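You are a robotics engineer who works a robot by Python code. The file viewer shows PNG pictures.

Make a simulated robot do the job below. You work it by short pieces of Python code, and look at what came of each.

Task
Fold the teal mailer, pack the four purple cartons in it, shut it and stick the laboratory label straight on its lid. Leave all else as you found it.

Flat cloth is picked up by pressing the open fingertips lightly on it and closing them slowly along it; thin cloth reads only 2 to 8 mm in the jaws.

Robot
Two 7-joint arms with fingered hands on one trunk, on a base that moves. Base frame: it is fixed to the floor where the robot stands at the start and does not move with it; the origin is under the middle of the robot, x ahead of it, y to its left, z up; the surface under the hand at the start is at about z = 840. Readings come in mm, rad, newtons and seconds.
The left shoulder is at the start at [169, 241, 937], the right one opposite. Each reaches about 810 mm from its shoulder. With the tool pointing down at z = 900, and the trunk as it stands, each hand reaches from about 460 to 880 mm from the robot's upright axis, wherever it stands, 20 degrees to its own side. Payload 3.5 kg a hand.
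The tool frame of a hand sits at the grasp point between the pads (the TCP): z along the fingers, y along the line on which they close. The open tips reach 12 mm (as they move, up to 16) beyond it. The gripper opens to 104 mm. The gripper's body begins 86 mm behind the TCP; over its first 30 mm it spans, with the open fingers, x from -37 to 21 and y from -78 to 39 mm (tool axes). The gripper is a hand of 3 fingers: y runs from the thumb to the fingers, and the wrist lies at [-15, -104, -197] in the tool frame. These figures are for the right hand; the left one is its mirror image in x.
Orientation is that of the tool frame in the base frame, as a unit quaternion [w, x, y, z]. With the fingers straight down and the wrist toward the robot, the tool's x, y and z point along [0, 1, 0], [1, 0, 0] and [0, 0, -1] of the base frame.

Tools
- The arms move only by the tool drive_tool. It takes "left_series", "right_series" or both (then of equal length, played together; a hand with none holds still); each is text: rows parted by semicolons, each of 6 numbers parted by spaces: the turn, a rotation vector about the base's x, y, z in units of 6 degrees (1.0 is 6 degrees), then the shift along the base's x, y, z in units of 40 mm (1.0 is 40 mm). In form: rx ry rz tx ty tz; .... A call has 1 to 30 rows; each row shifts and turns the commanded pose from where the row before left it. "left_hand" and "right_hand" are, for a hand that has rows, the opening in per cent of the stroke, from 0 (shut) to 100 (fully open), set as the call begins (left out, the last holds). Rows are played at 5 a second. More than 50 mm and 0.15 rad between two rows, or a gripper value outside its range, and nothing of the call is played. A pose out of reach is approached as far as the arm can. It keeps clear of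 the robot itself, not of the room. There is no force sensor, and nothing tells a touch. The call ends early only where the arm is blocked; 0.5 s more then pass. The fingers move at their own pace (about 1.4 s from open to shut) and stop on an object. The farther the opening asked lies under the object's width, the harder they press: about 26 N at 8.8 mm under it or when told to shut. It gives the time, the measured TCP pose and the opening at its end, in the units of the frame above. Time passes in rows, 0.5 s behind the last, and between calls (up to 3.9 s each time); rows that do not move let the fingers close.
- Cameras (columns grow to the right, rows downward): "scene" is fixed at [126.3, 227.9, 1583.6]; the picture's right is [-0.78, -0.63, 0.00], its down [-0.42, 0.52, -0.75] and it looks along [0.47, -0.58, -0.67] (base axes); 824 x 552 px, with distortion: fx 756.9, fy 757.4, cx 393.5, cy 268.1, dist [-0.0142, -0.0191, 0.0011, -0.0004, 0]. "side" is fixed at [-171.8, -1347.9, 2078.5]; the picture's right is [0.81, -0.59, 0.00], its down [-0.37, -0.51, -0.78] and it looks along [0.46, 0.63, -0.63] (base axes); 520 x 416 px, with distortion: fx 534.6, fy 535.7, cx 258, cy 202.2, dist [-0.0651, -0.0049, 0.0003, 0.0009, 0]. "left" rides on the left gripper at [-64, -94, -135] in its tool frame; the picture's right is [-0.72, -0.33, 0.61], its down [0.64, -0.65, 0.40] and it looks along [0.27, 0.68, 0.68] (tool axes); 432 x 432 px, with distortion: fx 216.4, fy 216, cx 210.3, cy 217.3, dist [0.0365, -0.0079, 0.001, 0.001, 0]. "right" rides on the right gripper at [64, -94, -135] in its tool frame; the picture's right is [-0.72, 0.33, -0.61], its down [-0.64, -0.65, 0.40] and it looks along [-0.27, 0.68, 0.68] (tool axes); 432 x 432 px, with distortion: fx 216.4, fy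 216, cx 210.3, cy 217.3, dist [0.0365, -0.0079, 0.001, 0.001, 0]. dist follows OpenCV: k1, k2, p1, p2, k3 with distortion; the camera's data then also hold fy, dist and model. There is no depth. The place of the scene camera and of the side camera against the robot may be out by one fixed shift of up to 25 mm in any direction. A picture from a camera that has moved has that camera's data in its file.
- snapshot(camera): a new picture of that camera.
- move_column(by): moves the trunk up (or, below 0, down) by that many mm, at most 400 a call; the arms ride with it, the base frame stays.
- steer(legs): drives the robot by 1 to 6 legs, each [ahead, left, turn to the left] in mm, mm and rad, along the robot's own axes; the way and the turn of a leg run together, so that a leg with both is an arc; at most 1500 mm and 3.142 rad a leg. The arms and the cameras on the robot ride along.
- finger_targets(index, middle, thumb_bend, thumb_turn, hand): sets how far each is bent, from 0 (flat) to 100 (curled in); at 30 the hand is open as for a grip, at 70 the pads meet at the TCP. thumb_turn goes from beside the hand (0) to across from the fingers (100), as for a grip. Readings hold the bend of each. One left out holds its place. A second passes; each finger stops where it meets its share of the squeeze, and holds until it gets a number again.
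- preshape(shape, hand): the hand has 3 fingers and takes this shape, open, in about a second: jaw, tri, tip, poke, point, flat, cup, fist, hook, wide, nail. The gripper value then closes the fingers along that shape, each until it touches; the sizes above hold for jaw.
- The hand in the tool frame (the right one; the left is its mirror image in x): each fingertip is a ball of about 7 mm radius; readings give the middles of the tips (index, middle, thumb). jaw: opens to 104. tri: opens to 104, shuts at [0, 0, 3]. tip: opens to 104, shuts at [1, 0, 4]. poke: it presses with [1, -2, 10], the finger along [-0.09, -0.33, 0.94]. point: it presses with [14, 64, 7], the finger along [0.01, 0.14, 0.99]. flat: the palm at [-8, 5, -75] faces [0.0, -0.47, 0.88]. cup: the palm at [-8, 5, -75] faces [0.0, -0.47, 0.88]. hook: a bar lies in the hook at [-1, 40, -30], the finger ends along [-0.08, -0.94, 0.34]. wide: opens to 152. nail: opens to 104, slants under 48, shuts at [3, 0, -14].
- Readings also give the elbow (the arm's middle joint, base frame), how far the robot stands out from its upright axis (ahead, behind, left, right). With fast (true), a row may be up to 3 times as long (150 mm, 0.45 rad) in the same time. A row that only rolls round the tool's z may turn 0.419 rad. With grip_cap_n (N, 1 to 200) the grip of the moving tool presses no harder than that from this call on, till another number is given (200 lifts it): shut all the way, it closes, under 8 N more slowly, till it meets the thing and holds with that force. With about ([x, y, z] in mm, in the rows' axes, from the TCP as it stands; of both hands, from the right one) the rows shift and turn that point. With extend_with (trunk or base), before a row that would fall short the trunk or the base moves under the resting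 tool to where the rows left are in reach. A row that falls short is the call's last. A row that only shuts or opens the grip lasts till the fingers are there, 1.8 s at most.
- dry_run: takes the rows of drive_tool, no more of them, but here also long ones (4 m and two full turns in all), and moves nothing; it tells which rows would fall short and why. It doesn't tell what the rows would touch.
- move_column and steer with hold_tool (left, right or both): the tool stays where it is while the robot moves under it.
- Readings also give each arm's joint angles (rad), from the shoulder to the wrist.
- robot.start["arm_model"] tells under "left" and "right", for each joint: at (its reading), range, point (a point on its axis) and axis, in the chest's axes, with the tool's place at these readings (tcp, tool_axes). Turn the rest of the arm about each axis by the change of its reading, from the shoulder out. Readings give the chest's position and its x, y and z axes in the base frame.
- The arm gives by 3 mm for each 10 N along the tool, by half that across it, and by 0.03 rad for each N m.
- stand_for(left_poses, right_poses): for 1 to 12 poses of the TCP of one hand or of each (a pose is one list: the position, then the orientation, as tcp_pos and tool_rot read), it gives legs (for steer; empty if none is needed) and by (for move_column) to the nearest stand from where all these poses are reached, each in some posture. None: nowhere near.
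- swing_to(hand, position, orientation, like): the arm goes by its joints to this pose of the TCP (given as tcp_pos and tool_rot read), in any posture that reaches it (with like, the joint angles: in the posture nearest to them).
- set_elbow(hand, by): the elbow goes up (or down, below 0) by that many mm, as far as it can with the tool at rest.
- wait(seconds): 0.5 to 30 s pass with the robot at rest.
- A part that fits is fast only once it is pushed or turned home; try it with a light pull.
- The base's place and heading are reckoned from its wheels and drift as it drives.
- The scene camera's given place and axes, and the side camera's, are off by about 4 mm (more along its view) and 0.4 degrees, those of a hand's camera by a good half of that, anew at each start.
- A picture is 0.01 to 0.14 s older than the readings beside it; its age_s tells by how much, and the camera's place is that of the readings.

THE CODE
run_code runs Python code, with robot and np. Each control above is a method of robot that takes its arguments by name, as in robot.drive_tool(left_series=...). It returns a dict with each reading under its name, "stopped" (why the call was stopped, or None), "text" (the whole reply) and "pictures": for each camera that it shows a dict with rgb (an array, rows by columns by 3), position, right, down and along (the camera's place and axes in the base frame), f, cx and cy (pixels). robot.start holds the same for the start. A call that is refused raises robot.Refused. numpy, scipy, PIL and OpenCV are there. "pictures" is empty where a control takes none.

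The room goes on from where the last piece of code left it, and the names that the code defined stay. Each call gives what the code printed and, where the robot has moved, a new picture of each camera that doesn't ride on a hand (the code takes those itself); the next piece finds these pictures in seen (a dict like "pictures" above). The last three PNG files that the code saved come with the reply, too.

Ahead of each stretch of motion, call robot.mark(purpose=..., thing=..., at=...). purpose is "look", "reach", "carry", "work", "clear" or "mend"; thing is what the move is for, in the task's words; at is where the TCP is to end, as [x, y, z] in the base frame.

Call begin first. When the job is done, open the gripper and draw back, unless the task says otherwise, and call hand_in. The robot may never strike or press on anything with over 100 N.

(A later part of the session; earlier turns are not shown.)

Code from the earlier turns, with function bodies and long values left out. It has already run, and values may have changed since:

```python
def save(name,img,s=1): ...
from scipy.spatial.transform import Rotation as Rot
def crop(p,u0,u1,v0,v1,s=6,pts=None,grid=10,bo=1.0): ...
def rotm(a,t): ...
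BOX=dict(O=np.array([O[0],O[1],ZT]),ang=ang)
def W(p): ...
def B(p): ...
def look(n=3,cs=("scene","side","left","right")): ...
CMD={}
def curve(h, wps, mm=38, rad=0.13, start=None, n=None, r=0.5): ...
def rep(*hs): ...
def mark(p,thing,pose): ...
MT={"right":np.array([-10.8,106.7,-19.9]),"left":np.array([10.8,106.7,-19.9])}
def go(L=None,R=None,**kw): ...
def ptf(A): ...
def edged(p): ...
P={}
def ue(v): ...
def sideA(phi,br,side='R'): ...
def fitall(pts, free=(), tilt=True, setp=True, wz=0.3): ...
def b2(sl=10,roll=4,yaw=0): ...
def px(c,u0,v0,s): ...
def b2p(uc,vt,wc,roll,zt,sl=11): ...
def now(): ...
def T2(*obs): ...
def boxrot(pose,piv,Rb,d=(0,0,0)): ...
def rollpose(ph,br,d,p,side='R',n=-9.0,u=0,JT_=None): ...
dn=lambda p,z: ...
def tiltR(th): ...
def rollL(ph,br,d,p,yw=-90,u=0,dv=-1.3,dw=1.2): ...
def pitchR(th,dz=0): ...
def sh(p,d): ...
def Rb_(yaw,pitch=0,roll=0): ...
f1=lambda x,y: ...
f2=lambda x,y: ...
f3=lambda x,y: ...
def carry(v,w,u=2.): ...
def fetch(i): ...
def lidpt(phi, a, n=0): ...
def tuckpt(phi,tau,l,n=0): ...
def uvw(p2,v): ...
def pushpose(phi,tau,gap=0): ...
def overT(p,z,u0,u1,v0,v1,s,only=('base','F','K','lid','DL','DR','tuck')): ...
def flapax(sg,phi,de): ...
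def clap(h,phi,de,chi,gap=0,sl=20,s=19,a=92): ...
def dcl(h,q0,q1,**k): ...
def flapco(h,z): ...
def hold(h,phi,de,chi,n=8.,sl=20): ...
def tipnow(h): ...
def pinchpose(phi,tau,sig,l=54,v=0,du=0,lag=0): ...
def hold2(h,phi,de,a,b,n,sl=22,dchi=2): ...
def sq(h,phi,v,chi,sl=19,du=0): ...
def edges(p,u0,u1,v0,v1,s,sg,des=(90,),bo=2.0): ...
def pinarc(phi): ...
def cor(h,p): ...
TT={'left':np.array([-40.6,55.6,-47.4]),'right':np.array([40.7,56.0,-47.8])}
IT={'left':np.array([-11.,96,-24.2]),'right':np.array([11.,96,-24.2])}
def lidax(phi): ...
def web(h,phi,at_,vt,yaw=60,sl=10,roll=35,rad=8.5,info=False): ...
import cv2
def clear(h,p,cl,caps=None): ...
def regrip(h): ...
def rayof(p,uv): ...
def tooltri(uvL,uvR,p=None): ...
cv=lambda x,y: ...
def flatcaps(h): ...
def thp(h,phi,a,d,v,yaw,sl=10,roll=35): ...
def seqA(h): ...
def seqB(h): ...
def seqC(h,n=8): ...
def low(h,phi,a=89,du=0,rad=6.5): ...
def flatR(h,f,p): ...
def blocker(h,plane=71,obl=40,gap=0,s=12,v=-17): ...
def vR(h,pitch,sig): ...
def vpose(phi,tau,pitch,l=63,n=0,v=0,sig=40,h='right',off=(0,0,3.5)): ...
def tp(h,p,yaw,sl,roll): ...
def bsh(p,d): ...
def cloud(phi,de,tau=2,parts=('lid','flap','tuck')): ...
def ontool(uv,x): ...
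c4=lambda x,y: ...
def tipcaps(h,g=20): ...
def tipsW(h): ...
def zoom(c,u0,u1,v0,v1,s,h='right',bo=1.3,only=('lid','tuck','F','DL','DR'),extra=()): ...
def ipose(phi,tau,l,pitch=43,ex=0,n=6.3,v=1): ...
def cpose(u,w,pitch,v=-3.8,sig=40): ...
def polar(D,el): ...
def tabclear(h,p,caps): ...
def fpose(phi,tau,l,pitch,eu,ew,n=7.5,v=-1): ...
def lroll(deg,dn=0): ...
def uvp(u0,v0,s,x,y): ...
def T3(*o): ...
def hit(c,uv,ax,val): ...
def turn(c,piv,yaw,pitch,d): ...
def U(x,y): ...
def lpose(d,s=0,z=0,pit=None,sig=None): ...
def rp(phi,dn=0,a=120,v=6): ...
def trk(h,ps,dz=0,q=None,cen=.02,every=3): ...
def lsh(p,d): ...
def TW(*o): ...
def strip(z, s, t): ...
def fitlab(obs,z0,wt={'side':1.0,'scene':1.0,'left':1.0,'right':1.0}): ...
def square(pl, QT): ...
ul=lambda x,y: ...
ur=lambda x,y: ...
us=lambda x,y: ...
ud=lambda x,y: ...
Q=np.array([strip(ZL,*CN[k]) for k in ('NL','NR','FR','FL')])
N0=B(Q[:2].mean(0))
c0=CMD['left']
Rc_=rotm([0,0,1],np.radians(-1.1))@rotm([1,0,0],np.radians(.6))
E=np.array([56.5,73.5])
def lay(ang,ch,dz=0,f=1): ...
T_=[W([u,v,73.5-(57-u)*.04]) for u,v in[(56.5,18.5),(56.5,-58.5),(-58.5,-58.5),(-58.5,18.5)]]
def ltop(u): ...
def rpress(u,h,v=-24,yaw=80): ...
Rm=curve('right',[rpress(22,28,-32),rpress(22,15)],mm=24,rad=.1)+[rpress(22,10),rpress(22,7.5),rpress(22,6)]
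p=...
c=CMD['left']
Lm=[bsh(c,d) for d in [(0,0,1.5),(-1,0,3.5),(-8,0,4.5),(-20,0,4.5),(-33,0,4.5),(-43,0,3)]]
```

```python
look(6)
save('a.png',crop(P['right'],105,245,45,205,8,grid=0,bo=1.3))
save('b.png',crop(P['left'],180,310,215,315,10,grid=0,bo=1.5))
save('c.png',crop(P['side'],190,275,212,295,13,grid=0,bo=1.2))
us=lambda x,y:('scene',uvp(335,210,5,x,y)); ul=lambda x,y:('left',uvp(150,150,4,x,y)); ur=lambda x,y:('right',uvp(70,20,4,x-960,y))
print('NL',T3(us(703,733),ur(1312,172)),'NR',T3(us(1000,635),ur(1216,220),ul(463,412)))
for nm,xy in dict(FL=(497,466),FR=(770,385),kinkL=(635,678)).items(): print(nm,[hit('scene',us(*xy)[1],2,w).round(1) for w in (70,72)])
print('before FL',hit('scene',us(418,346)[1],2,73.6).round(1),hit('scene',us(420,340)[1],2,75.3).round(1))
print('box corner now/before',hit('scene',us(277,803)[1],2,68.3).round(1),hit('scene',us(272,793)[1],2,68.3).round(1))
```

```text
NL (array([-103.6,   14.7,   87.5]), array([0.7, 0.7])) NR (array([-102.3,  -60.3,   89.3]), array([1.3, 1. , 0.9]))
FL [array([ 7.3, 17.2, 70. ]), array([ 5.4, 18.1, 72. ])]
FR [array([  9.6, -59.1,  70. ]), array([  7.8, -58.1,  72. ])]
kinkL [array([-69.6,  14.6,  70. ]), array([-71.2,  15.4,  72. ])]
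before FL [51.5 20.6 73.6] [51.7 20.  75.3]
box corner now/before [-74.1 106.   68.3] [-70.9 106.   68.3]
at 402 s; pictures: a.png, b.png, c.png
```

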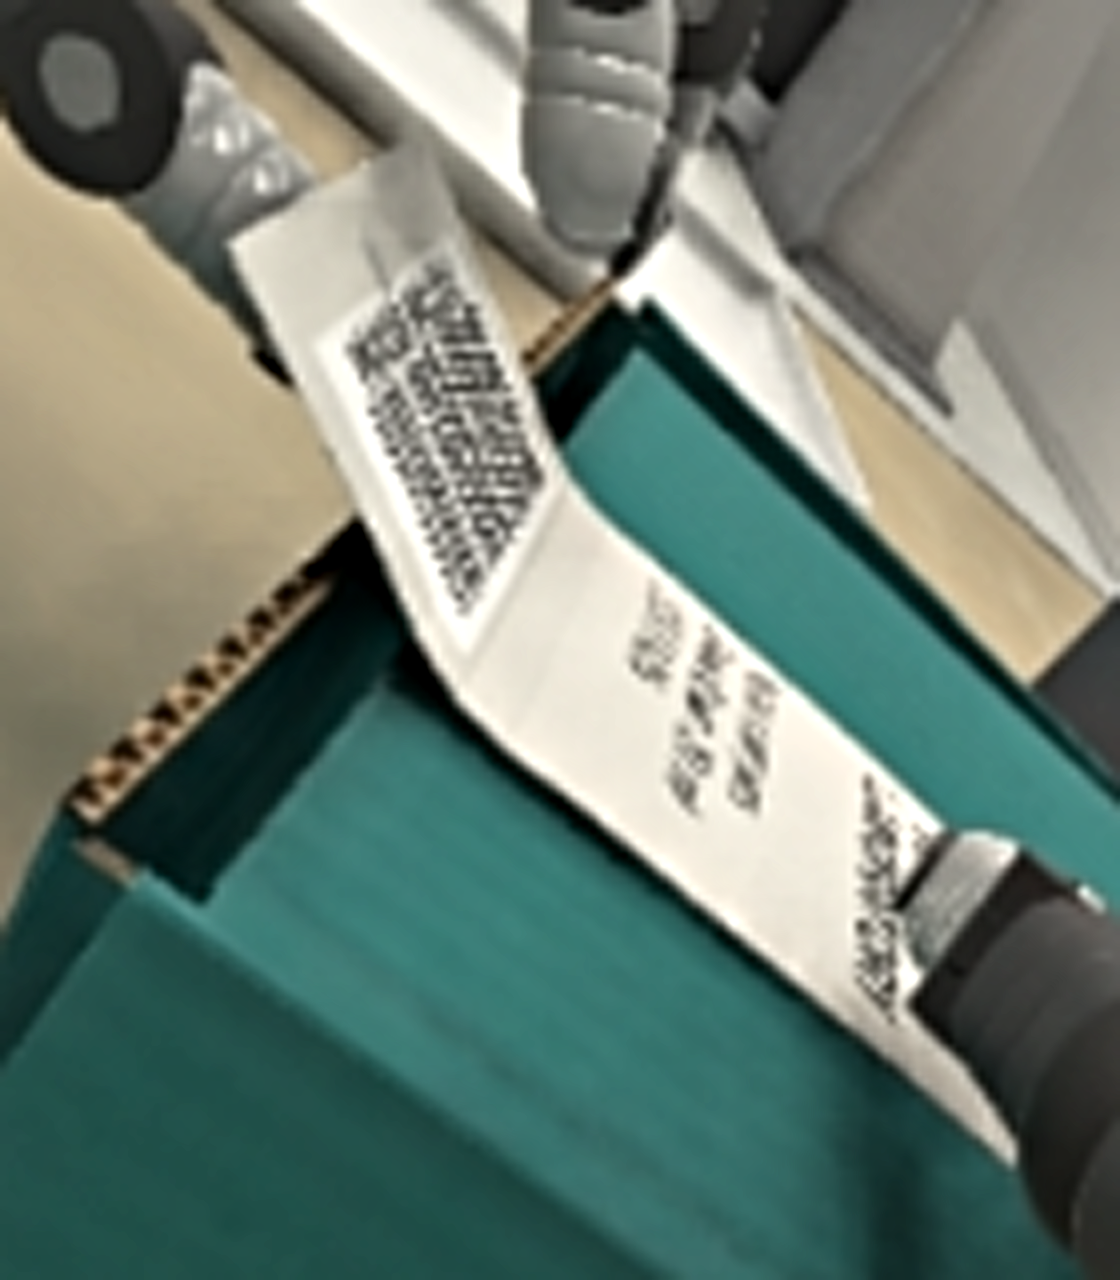

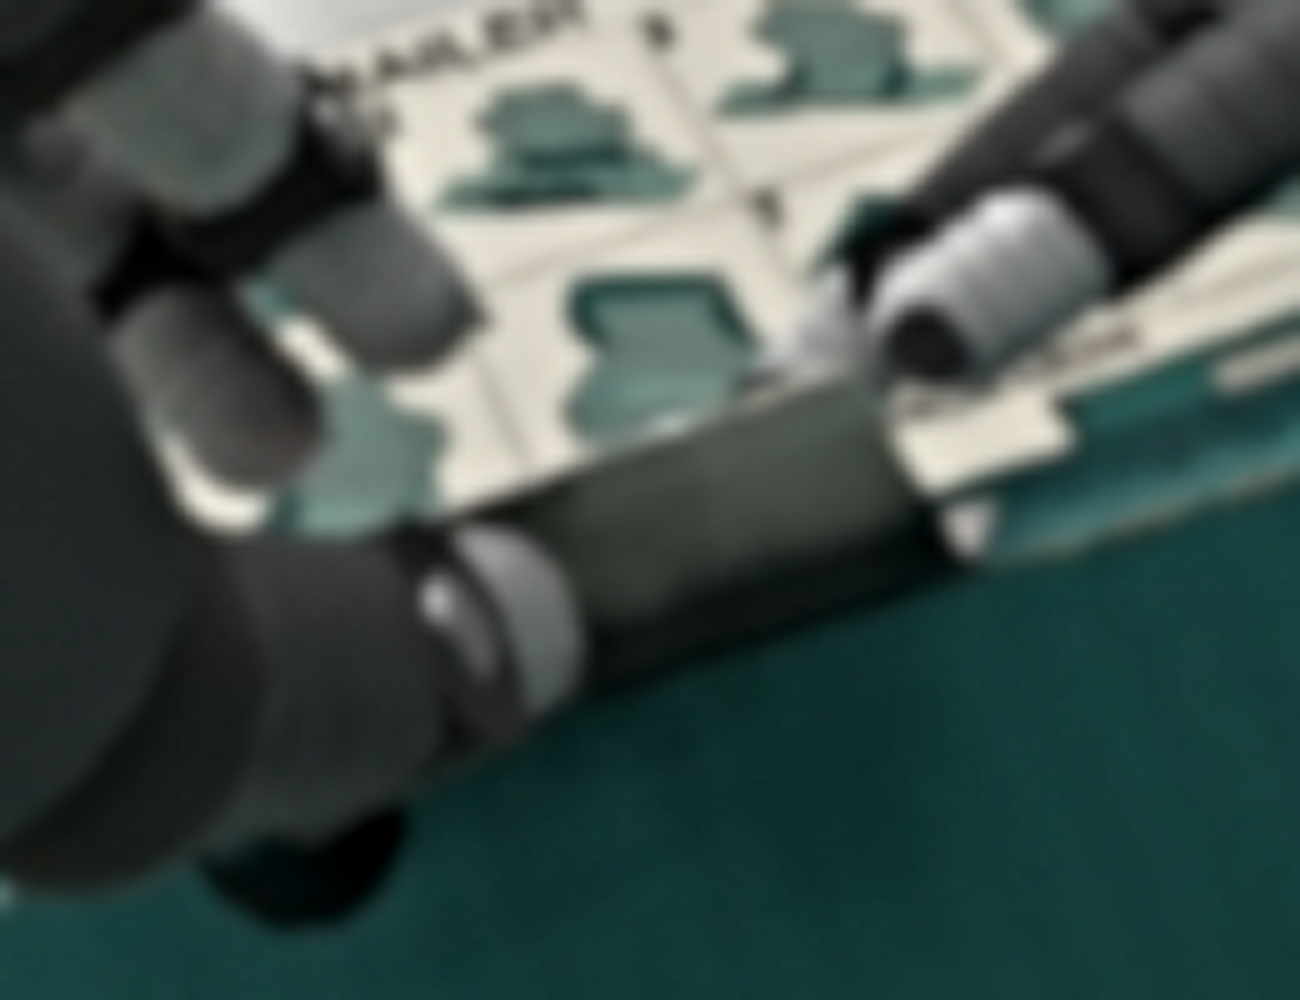

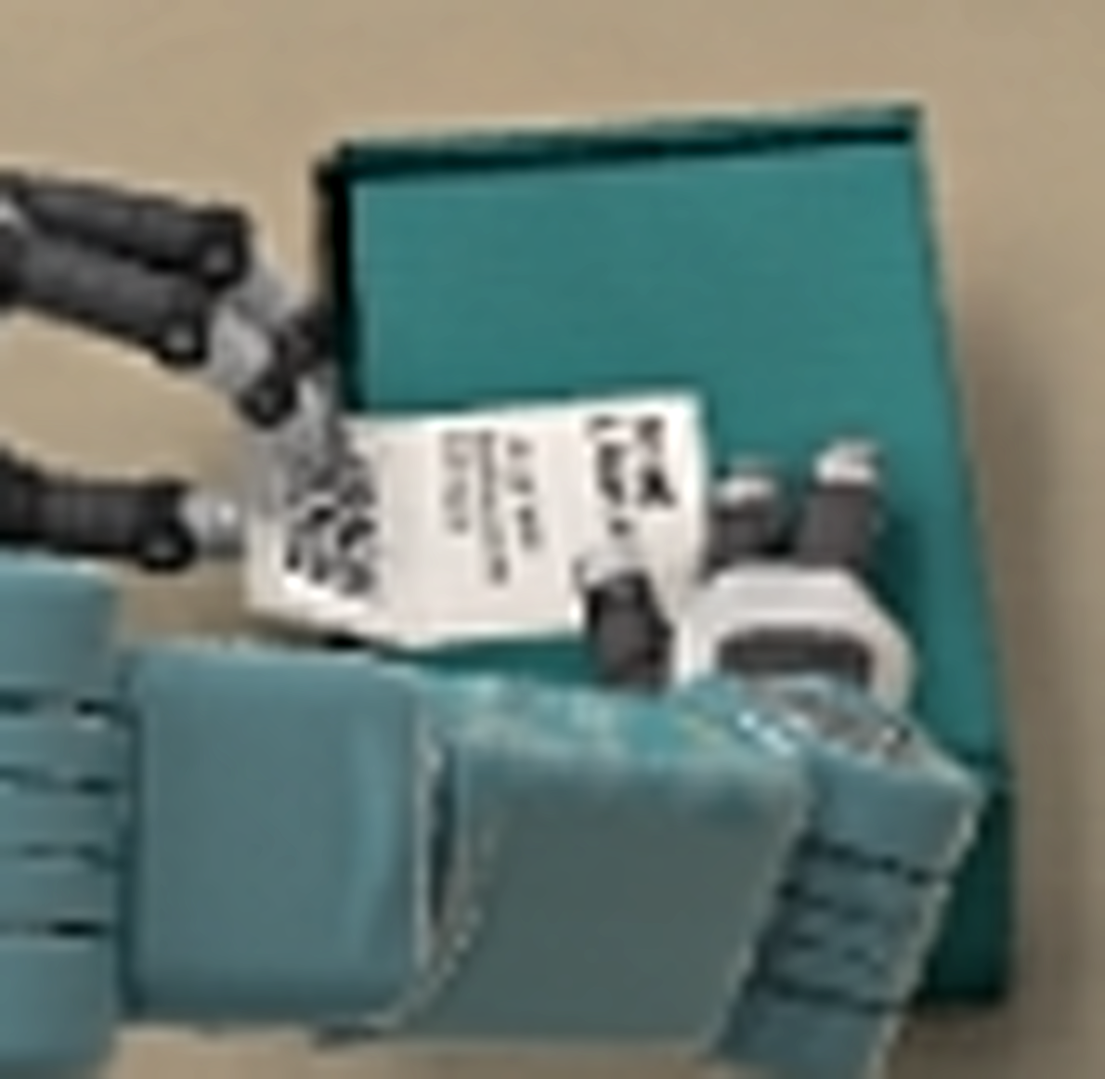

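```python
BOX['O']=W([-3.2,0,0])
c=CMD['left']
g1=bsh(c,(1.5,0,-3))
mark('mend','laboratory label',g1)
go([g1,g1,g1],None,lh=0,grip_cap_n=8,quiet=True)
rep('left'); look(3)
ima=crop(P['scene'],415,555,270,390,6,grid=0,bo=1.2); imb=crop(P['right'],105,245,25,205,4,grid=0,bo=1.3)
Lm=[bsh(g1,d) for d in [(1.5,0,7),(3.5,0,15),(6,0,23)]]
go(Lm,None,quiet=True)
rep(); look(4)
save('a.png',np.hstack([ima,crop(P['scene'],415,555,270,390,6,grid=0,bo=1.2)]))
save('b.png',np.hstack([imb,crop(P['right'],105,245,25,205,4,grid=0,bo=1.3),crop(P['left'],160,340,190,370,4,grid=0,bo=1.3)]))
```

```text
left tcp(box) [-90.261 -20.164  93.6  ] err [-0.956 -0.517 -1.4  ] rot [0.079 0.075 0.18 ] open 2.4 jaw bend [71.0, 70.0, 67.0, 100.0] 
   tips(box) [[-86.3, -25.9, 96.5], [-84.7, -8.6, 94.4], [-92.3, -24.1, 85.6]] tips(tool) [[-6.0, 3.0, 3.4], [11.2, 5.7, 2.5], [-1.6, -8.7, 2.1]] 
   q [0.052, 0.319, -0.791, 1.944, -1.607, -0.712, 1.962] elbow [-524.254  186.539   78.7  ]
left tcp(box) [-82.766 -19.642 117.1  ] err [ 0.54   0.005 -0.9  ] rot [ 0.164 -0.14   0.338] open 0.4 jaw bend [71.0, 71.0, 69.0, 100.0] 
   tips(box) [[-80.2, -26.0, 118.6], [-77.4, -9.2, 117.8], [-84.5, -22.8, 108.2]] tips(tool) [[-6.3, 1.0, 2.9], [10.2, 5.3, 2.6], [-0.6, -9.2, 2.5]] 
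   q [0.065, 0.298, -0.761, 2.005, -1.499, -0.679, 1.831] elbow [-520.173  185.368   75.3  ]
right tcp(box) [  19.075 -111.95    34.5  ] err [-0.661 -0.682  1.275] rot [ 0.401 -0.34   0.087] open 96.0 flat bend [0.0, 0.0, 71.0, 0.0] 
   tips(box) [[22.1, -23.7, 80.8], [46.8, -16.9, 79.1], [-12.8, -61.7, 92.7]] tips(tool) [[12.0, 95.8, -24.7], [-11.1, 106.1, -20.4], [39.8, 56.4, -46.5]] 
   q [1.792, 0.293, -2.457, 1.229, 0.412, 0.436, 1.253] elbow [-156.745 -398.115  379.8  ]
at 405 s; pictures: scene, side, a.png, b.png
```

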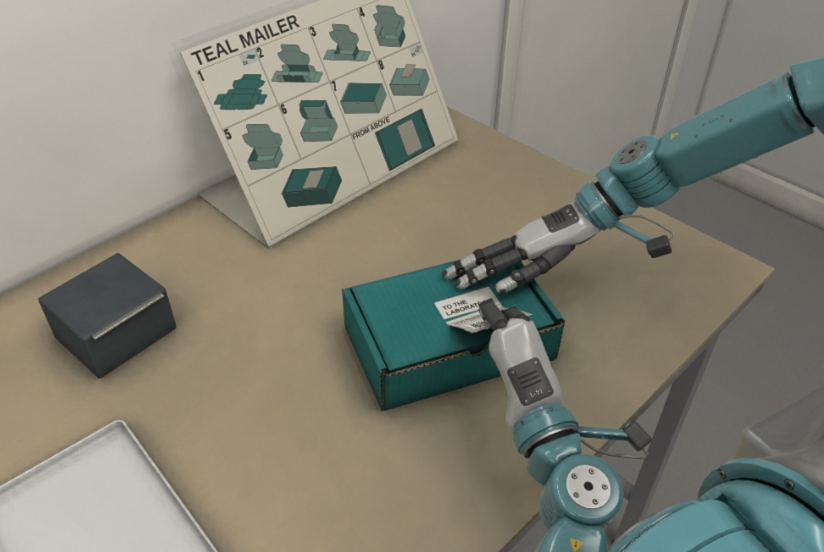

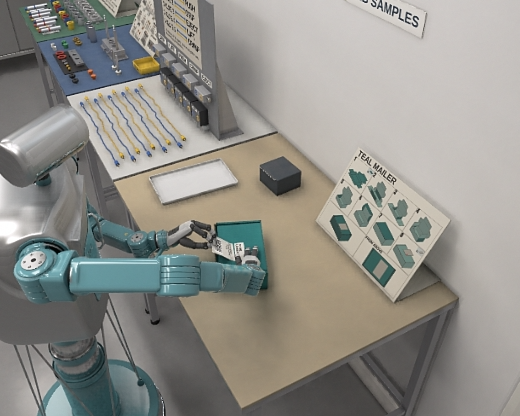

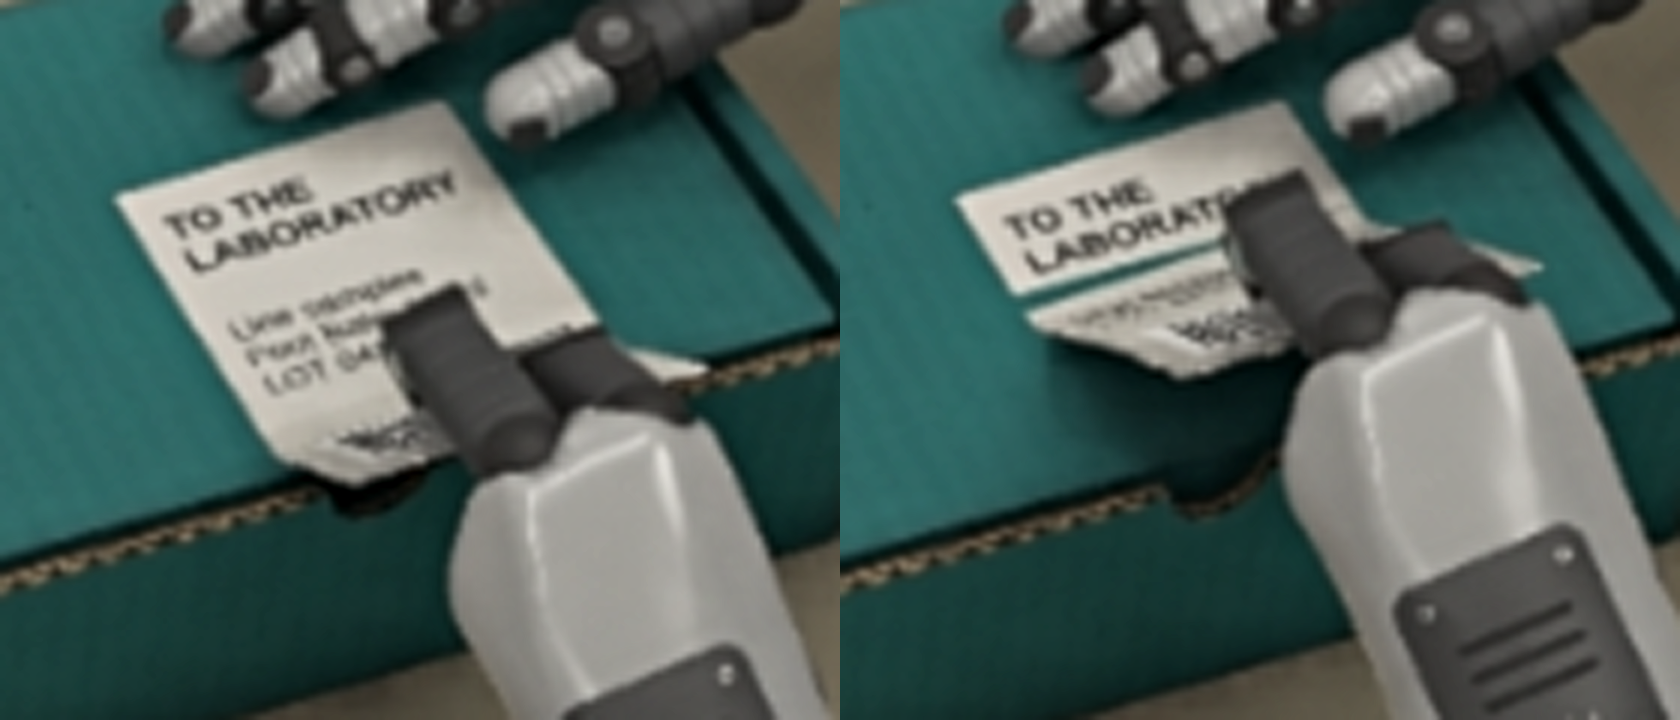

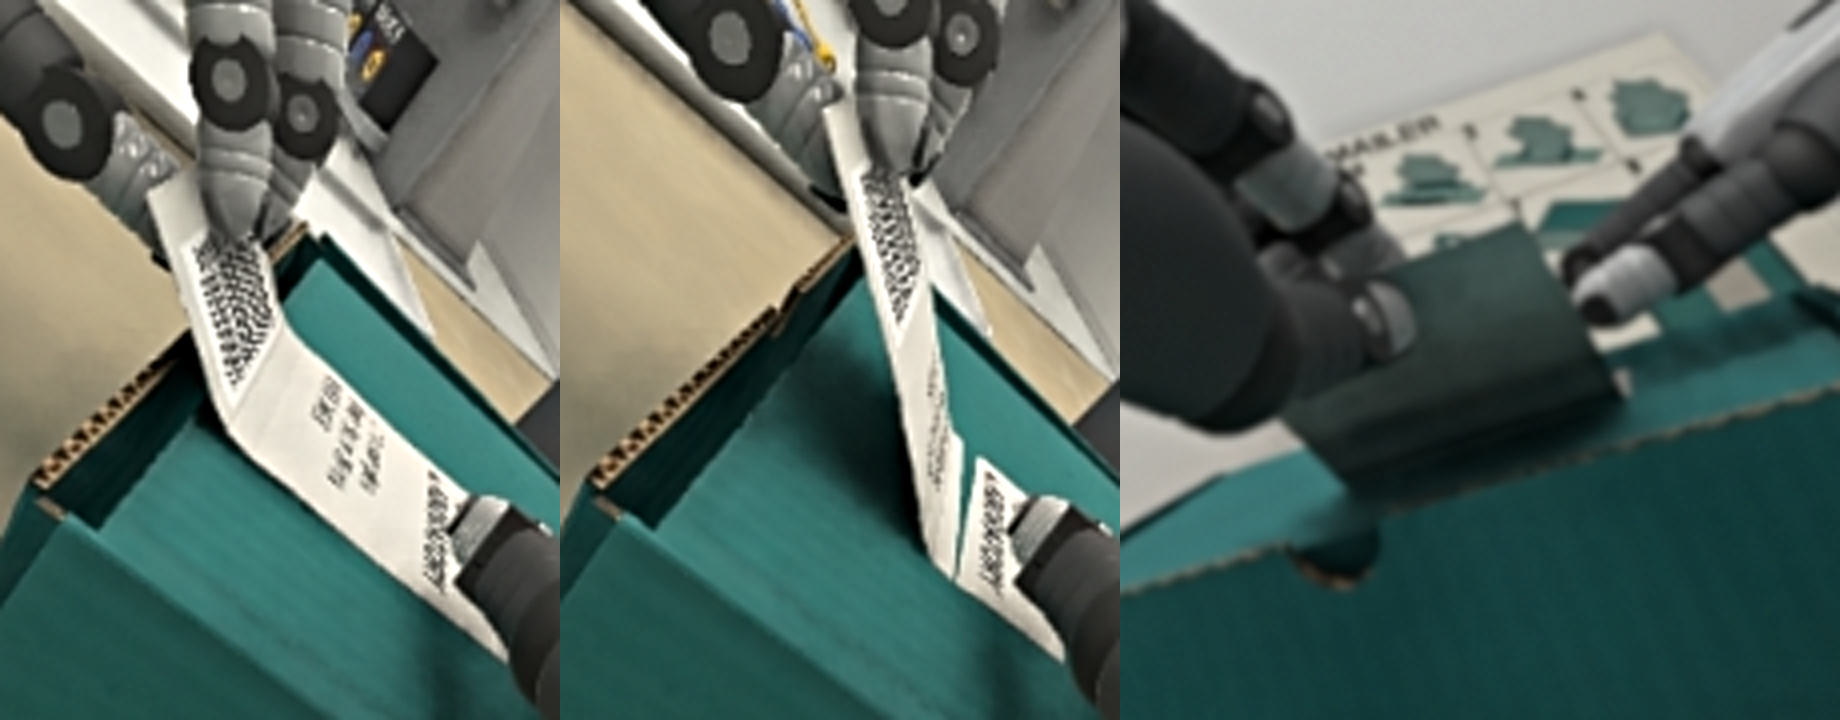

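```python
look(10)
save('a.png',crop(P['scene'],425,545,280,350,12,grid=0,bo=1.2))
save('b.png',crop(P['right'],165,245,105,205,12,grid=0,bo=1.2))
im=crop(P['left'],190,310,260,330,8,grid=0,bo=1.3).astype(float); im=np.clip((im/255)**.6*330,0,255)
save('c.png',np.vstack([im,cv2.resize(crop(P['side'],205,255,230,268,19,grid=0,bo=1.2),(960,730))]))
```

```text
at 405 s; pictures: a.png, b.png, c.png
```

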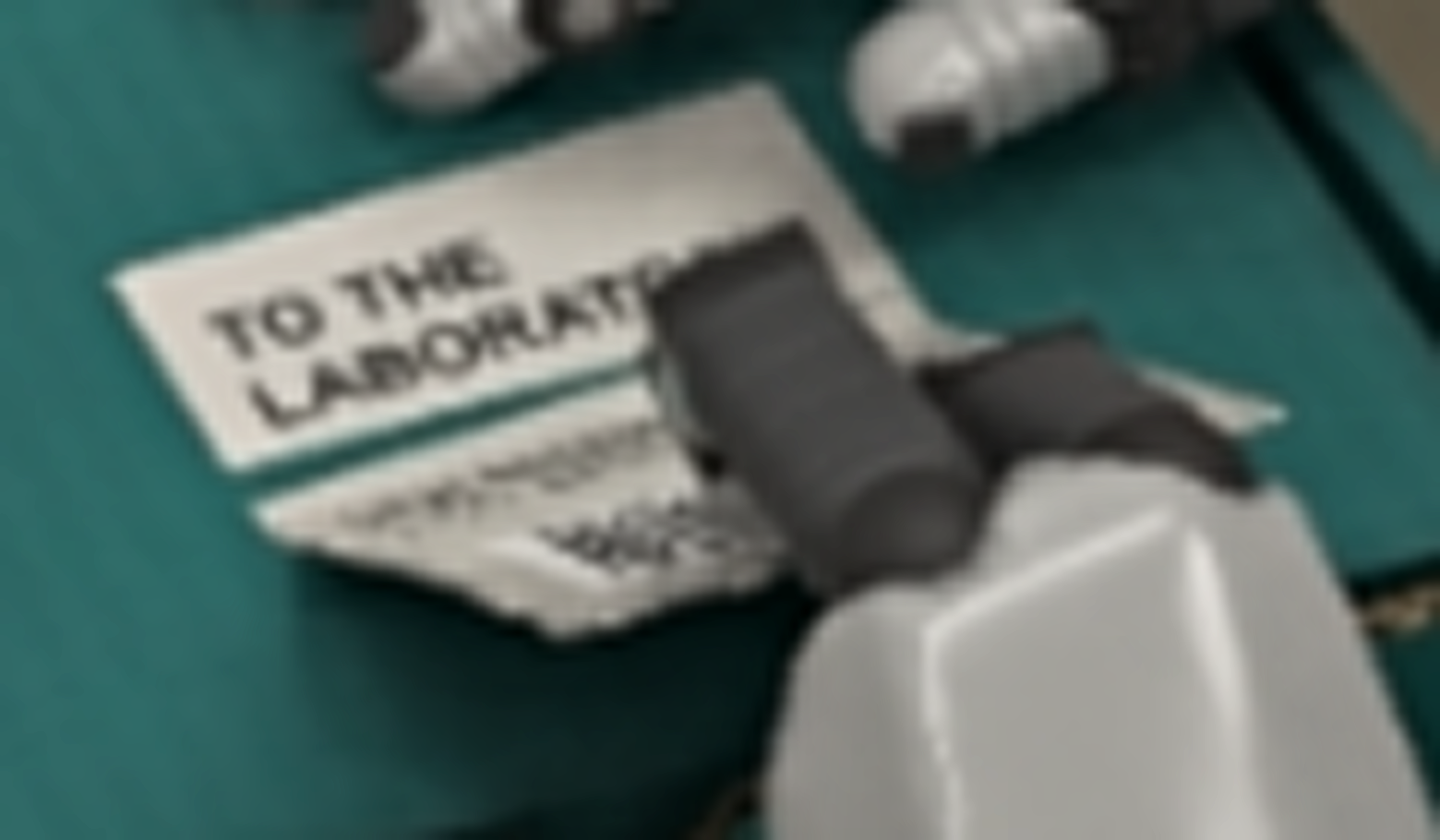

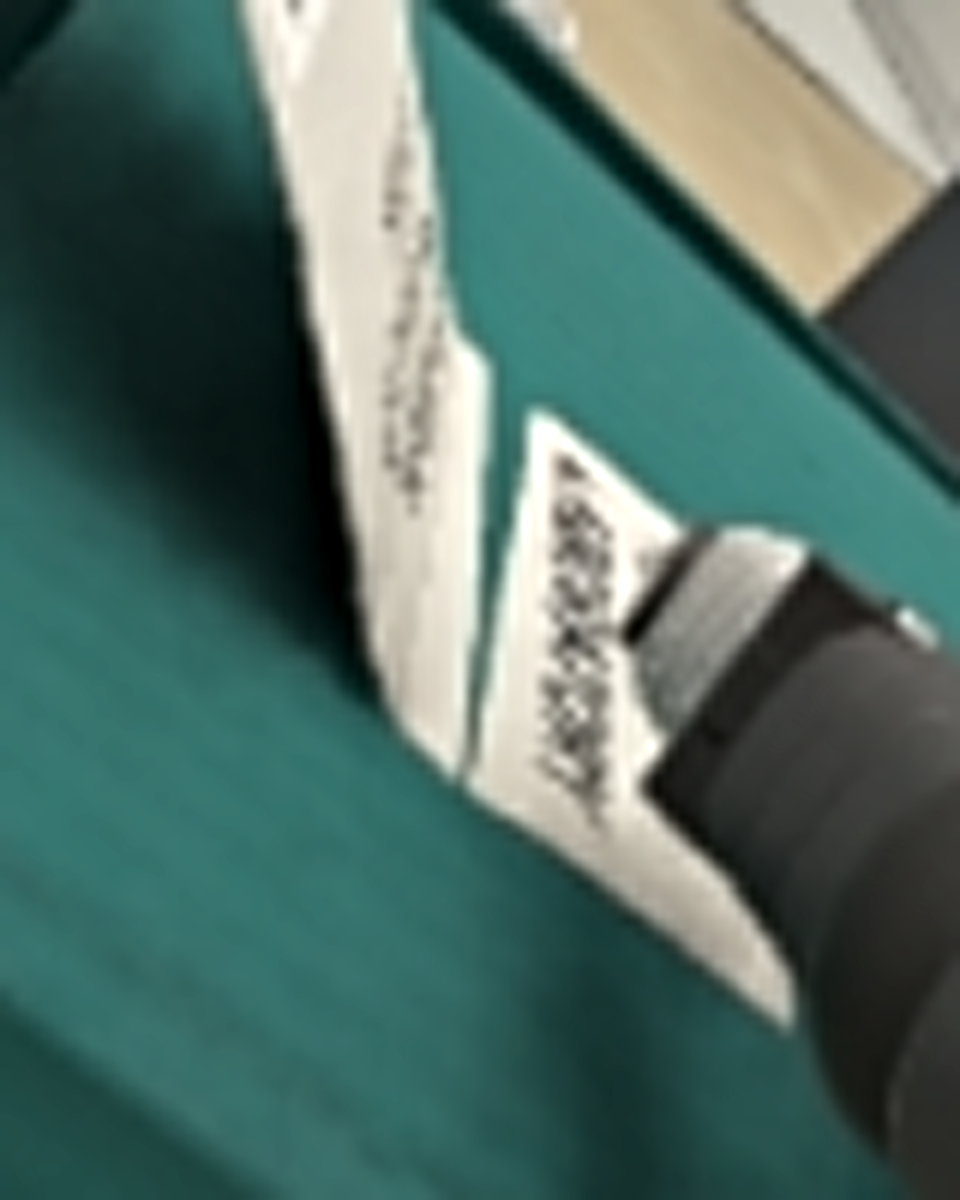

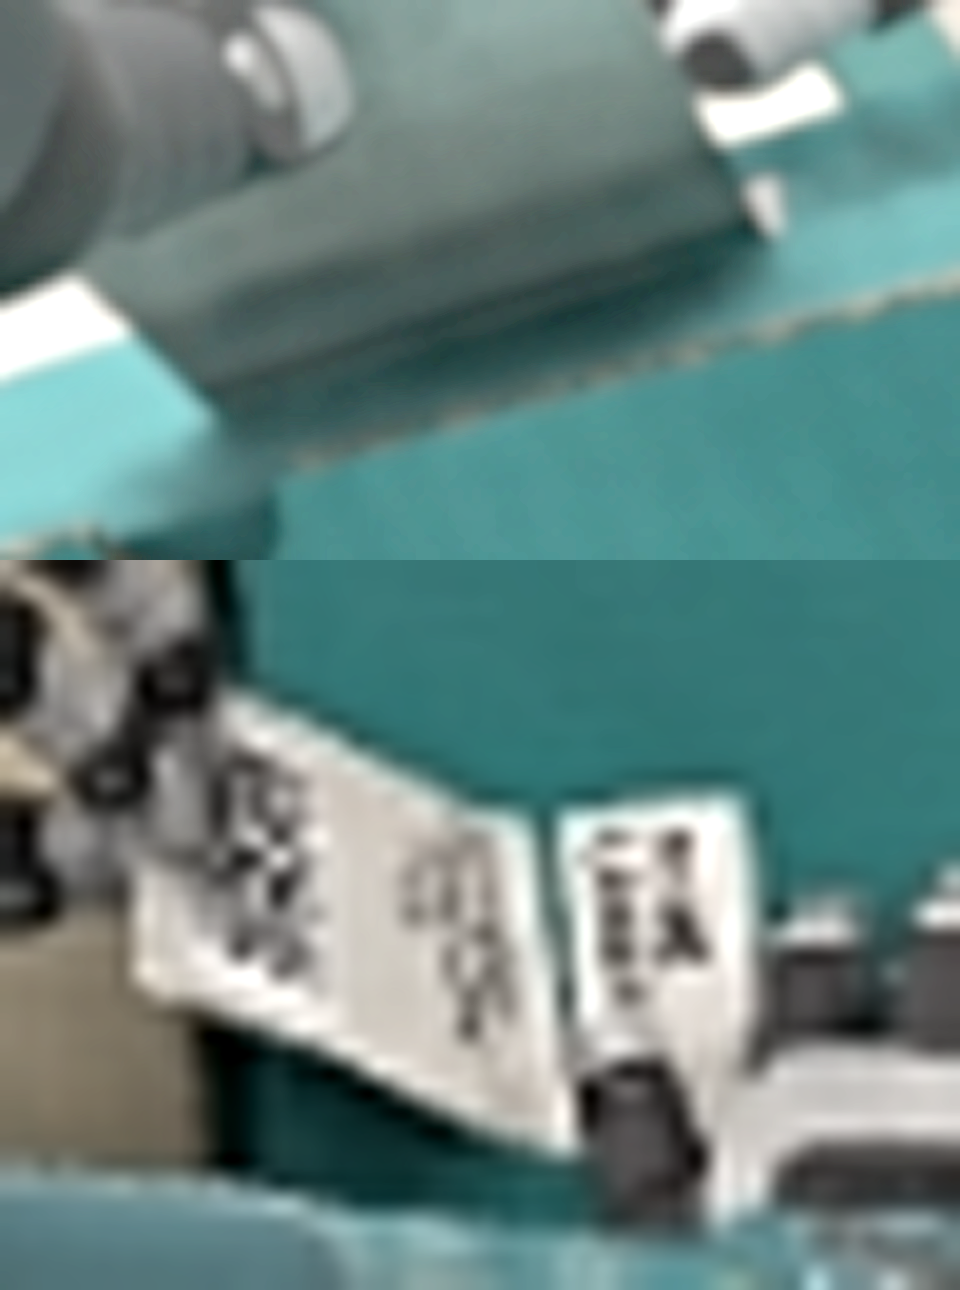

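```python
us=lambda x,y:('scene',uvp(425,280,12,x,y)); ur=lambda x,y:('right',uvp(165,105,12,x,y)); ur2=lambda x,y:('right',uvp(105,25,4,x-560,y)); ul=lambda x,y:('left',uvp(160,190,4,x-1120,y))
print('NR',T3(us(1290,412),ur2(826,106),ul(1519,222)),'NL',T3(us(565,640),('side',uvp(205,230,19.2,195,672-560))))
print('free end L',T3(us(247,512),ur(490,375)),'kink L',T3(us(285,548),ur(455,335)))
print('stuck near L',T3(us(235,475),ur(537,403)),'gap R',hit('right',ur(462,785)[1],2,70.5),'kink R',hit('right',ur(385,700)[1],2,71.5))
print('FL',hit('scene',us(105,278)[1],2,71.7),'FR',T3(us(762,80),ur(795,1035)))
save('a.png',crop(P['right'],120,250,20,170,8,grid=0,bo=1.2))
```

```text
NR (array([-87.4, -58.8, 116. ]), array([2.1, 1.5, 1.7])) NL (array([-80. ,  13.3, 107.9]), array([3.7, 3.7]))
free end L (array([-23.7,  17.1,  69. ]), array([0.5, 0.5])) kink L (array([-29.1,  15.6,  69.4]), array([1.2, 1.2]))
stuck near L (array([-19.1,  16.6,  70.1]), array([0.8, 0.8])) gap R [-19.947 -59.596  70.5  ] kink R [-27.922 -59.357  71.5  ]
FL [ 9.268 18.675 71.7  ] FR (array([ 12.2, -58. ,  71.7]), array([0.1, 0.1]))
at 405 s; pictures: a.png
```

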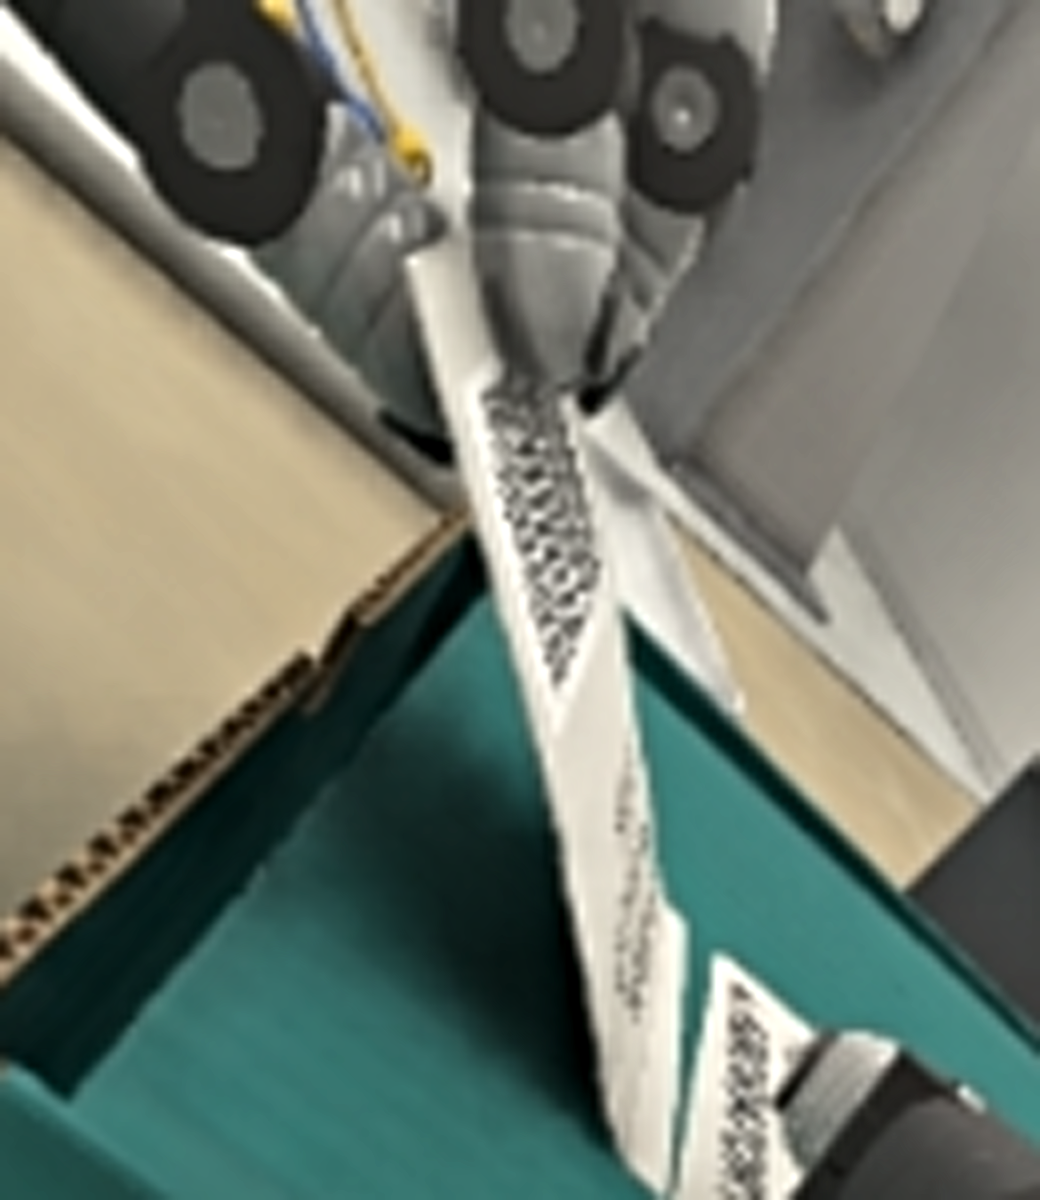

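```python
N1=np.array([-87.4,-21,116.]); c1=CMD['left']; K_=np.array([-27,70.5])
def peel(ang,r,pit,adv=0):
    n=np.array([K_[0]+adv-r*np.cos(np.radians(ang)),-21,K_[1]+adv*.04+r*np.sin(np.radians(ang))])
    return boxrot(c1,N1,rotm([0,1,0],np.radians(pit)),n-N1)
Lm=[peel(38.5,73,1),peel(41,72,2),peel(45,72,4),peel(49,72,6),peel(53,72,8),peel(57,72,10),peel(60,72,11),peel(62,72,12),peel(63,72,12)]
r0=CMD['right']
Rm=[r0,r0,rpress(21,14,-28),rpress(16,18,-48),rpress(10,18,-70),rpress(6,14,-84),rpress(5,9.5,-87),rpress(5,7,-87),rpress(5,5.5,-87)]
mark('mend','laboratory label',Lm[-1])
go(Lm,Rm,quiet=True)
rep(); look(6)
save('a.png',crop(P['scene'],405,575,240,380,7,grid=0,bo=1.2))
save('b.png',np.hstack([crop(P['left'],150,390,170,410,4,grid=0,bo=1.3),crop(P['right'],70,310,0,240,4,grid=0,bo=1.3)]))
save('c.png',crop(P['side'],195,275,205,280,12,grid=0,bo=1.2))
```

```text
left tcp(box) [-55.481 -20.447 132.8  ] err [-0.215 -0.801 -2.958] rot [-0.054 -0.003  0.03 ] open 0.0 jaw bend [71.0, 71.0, 69.0, 100.0] 
   tips(box) [[-52.6, -26.8, 133.7], [-50.1, -10.0, 132.3], [-59.2, -23.2, 125.4]] tips(tool) [[-6.3, 1.0, 2.9], [10.2, 5.3, 2.6], [-0.5, -8.5, 1.8]] 
   q [0.211, 0.276, -0.744, 2.122, -0.859, -0.822, 1.285] elbow [-474.082  179.616   78.5  ]
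right tcp(box) [  -1.637 -176.081   34.1  ] err [-1.172 -1.814  2.055] rot [ 0.155 -0.257 -0.016] open 96.0 flat bend [0.0, 0.0, 71.0, 0.0] 
   tips(box) [[1.6, -87.7, 80.0], [26.6, -79.5, 81.3], [-33.4, -125.5, 92.1]] tips(tool) [[12.0, 95.8, -24.7], [-11.2, 108.2, -23.1], [39.8, 56.4, -46.5]] 
   q [1.808, 0.531, -2.389, 1.415, 0.169, 0.403, 1.323] elbow [-173.139 -465.957  380.7  ]
at 407 s; pictures: scene, side, a.png, b.png, c.png
```

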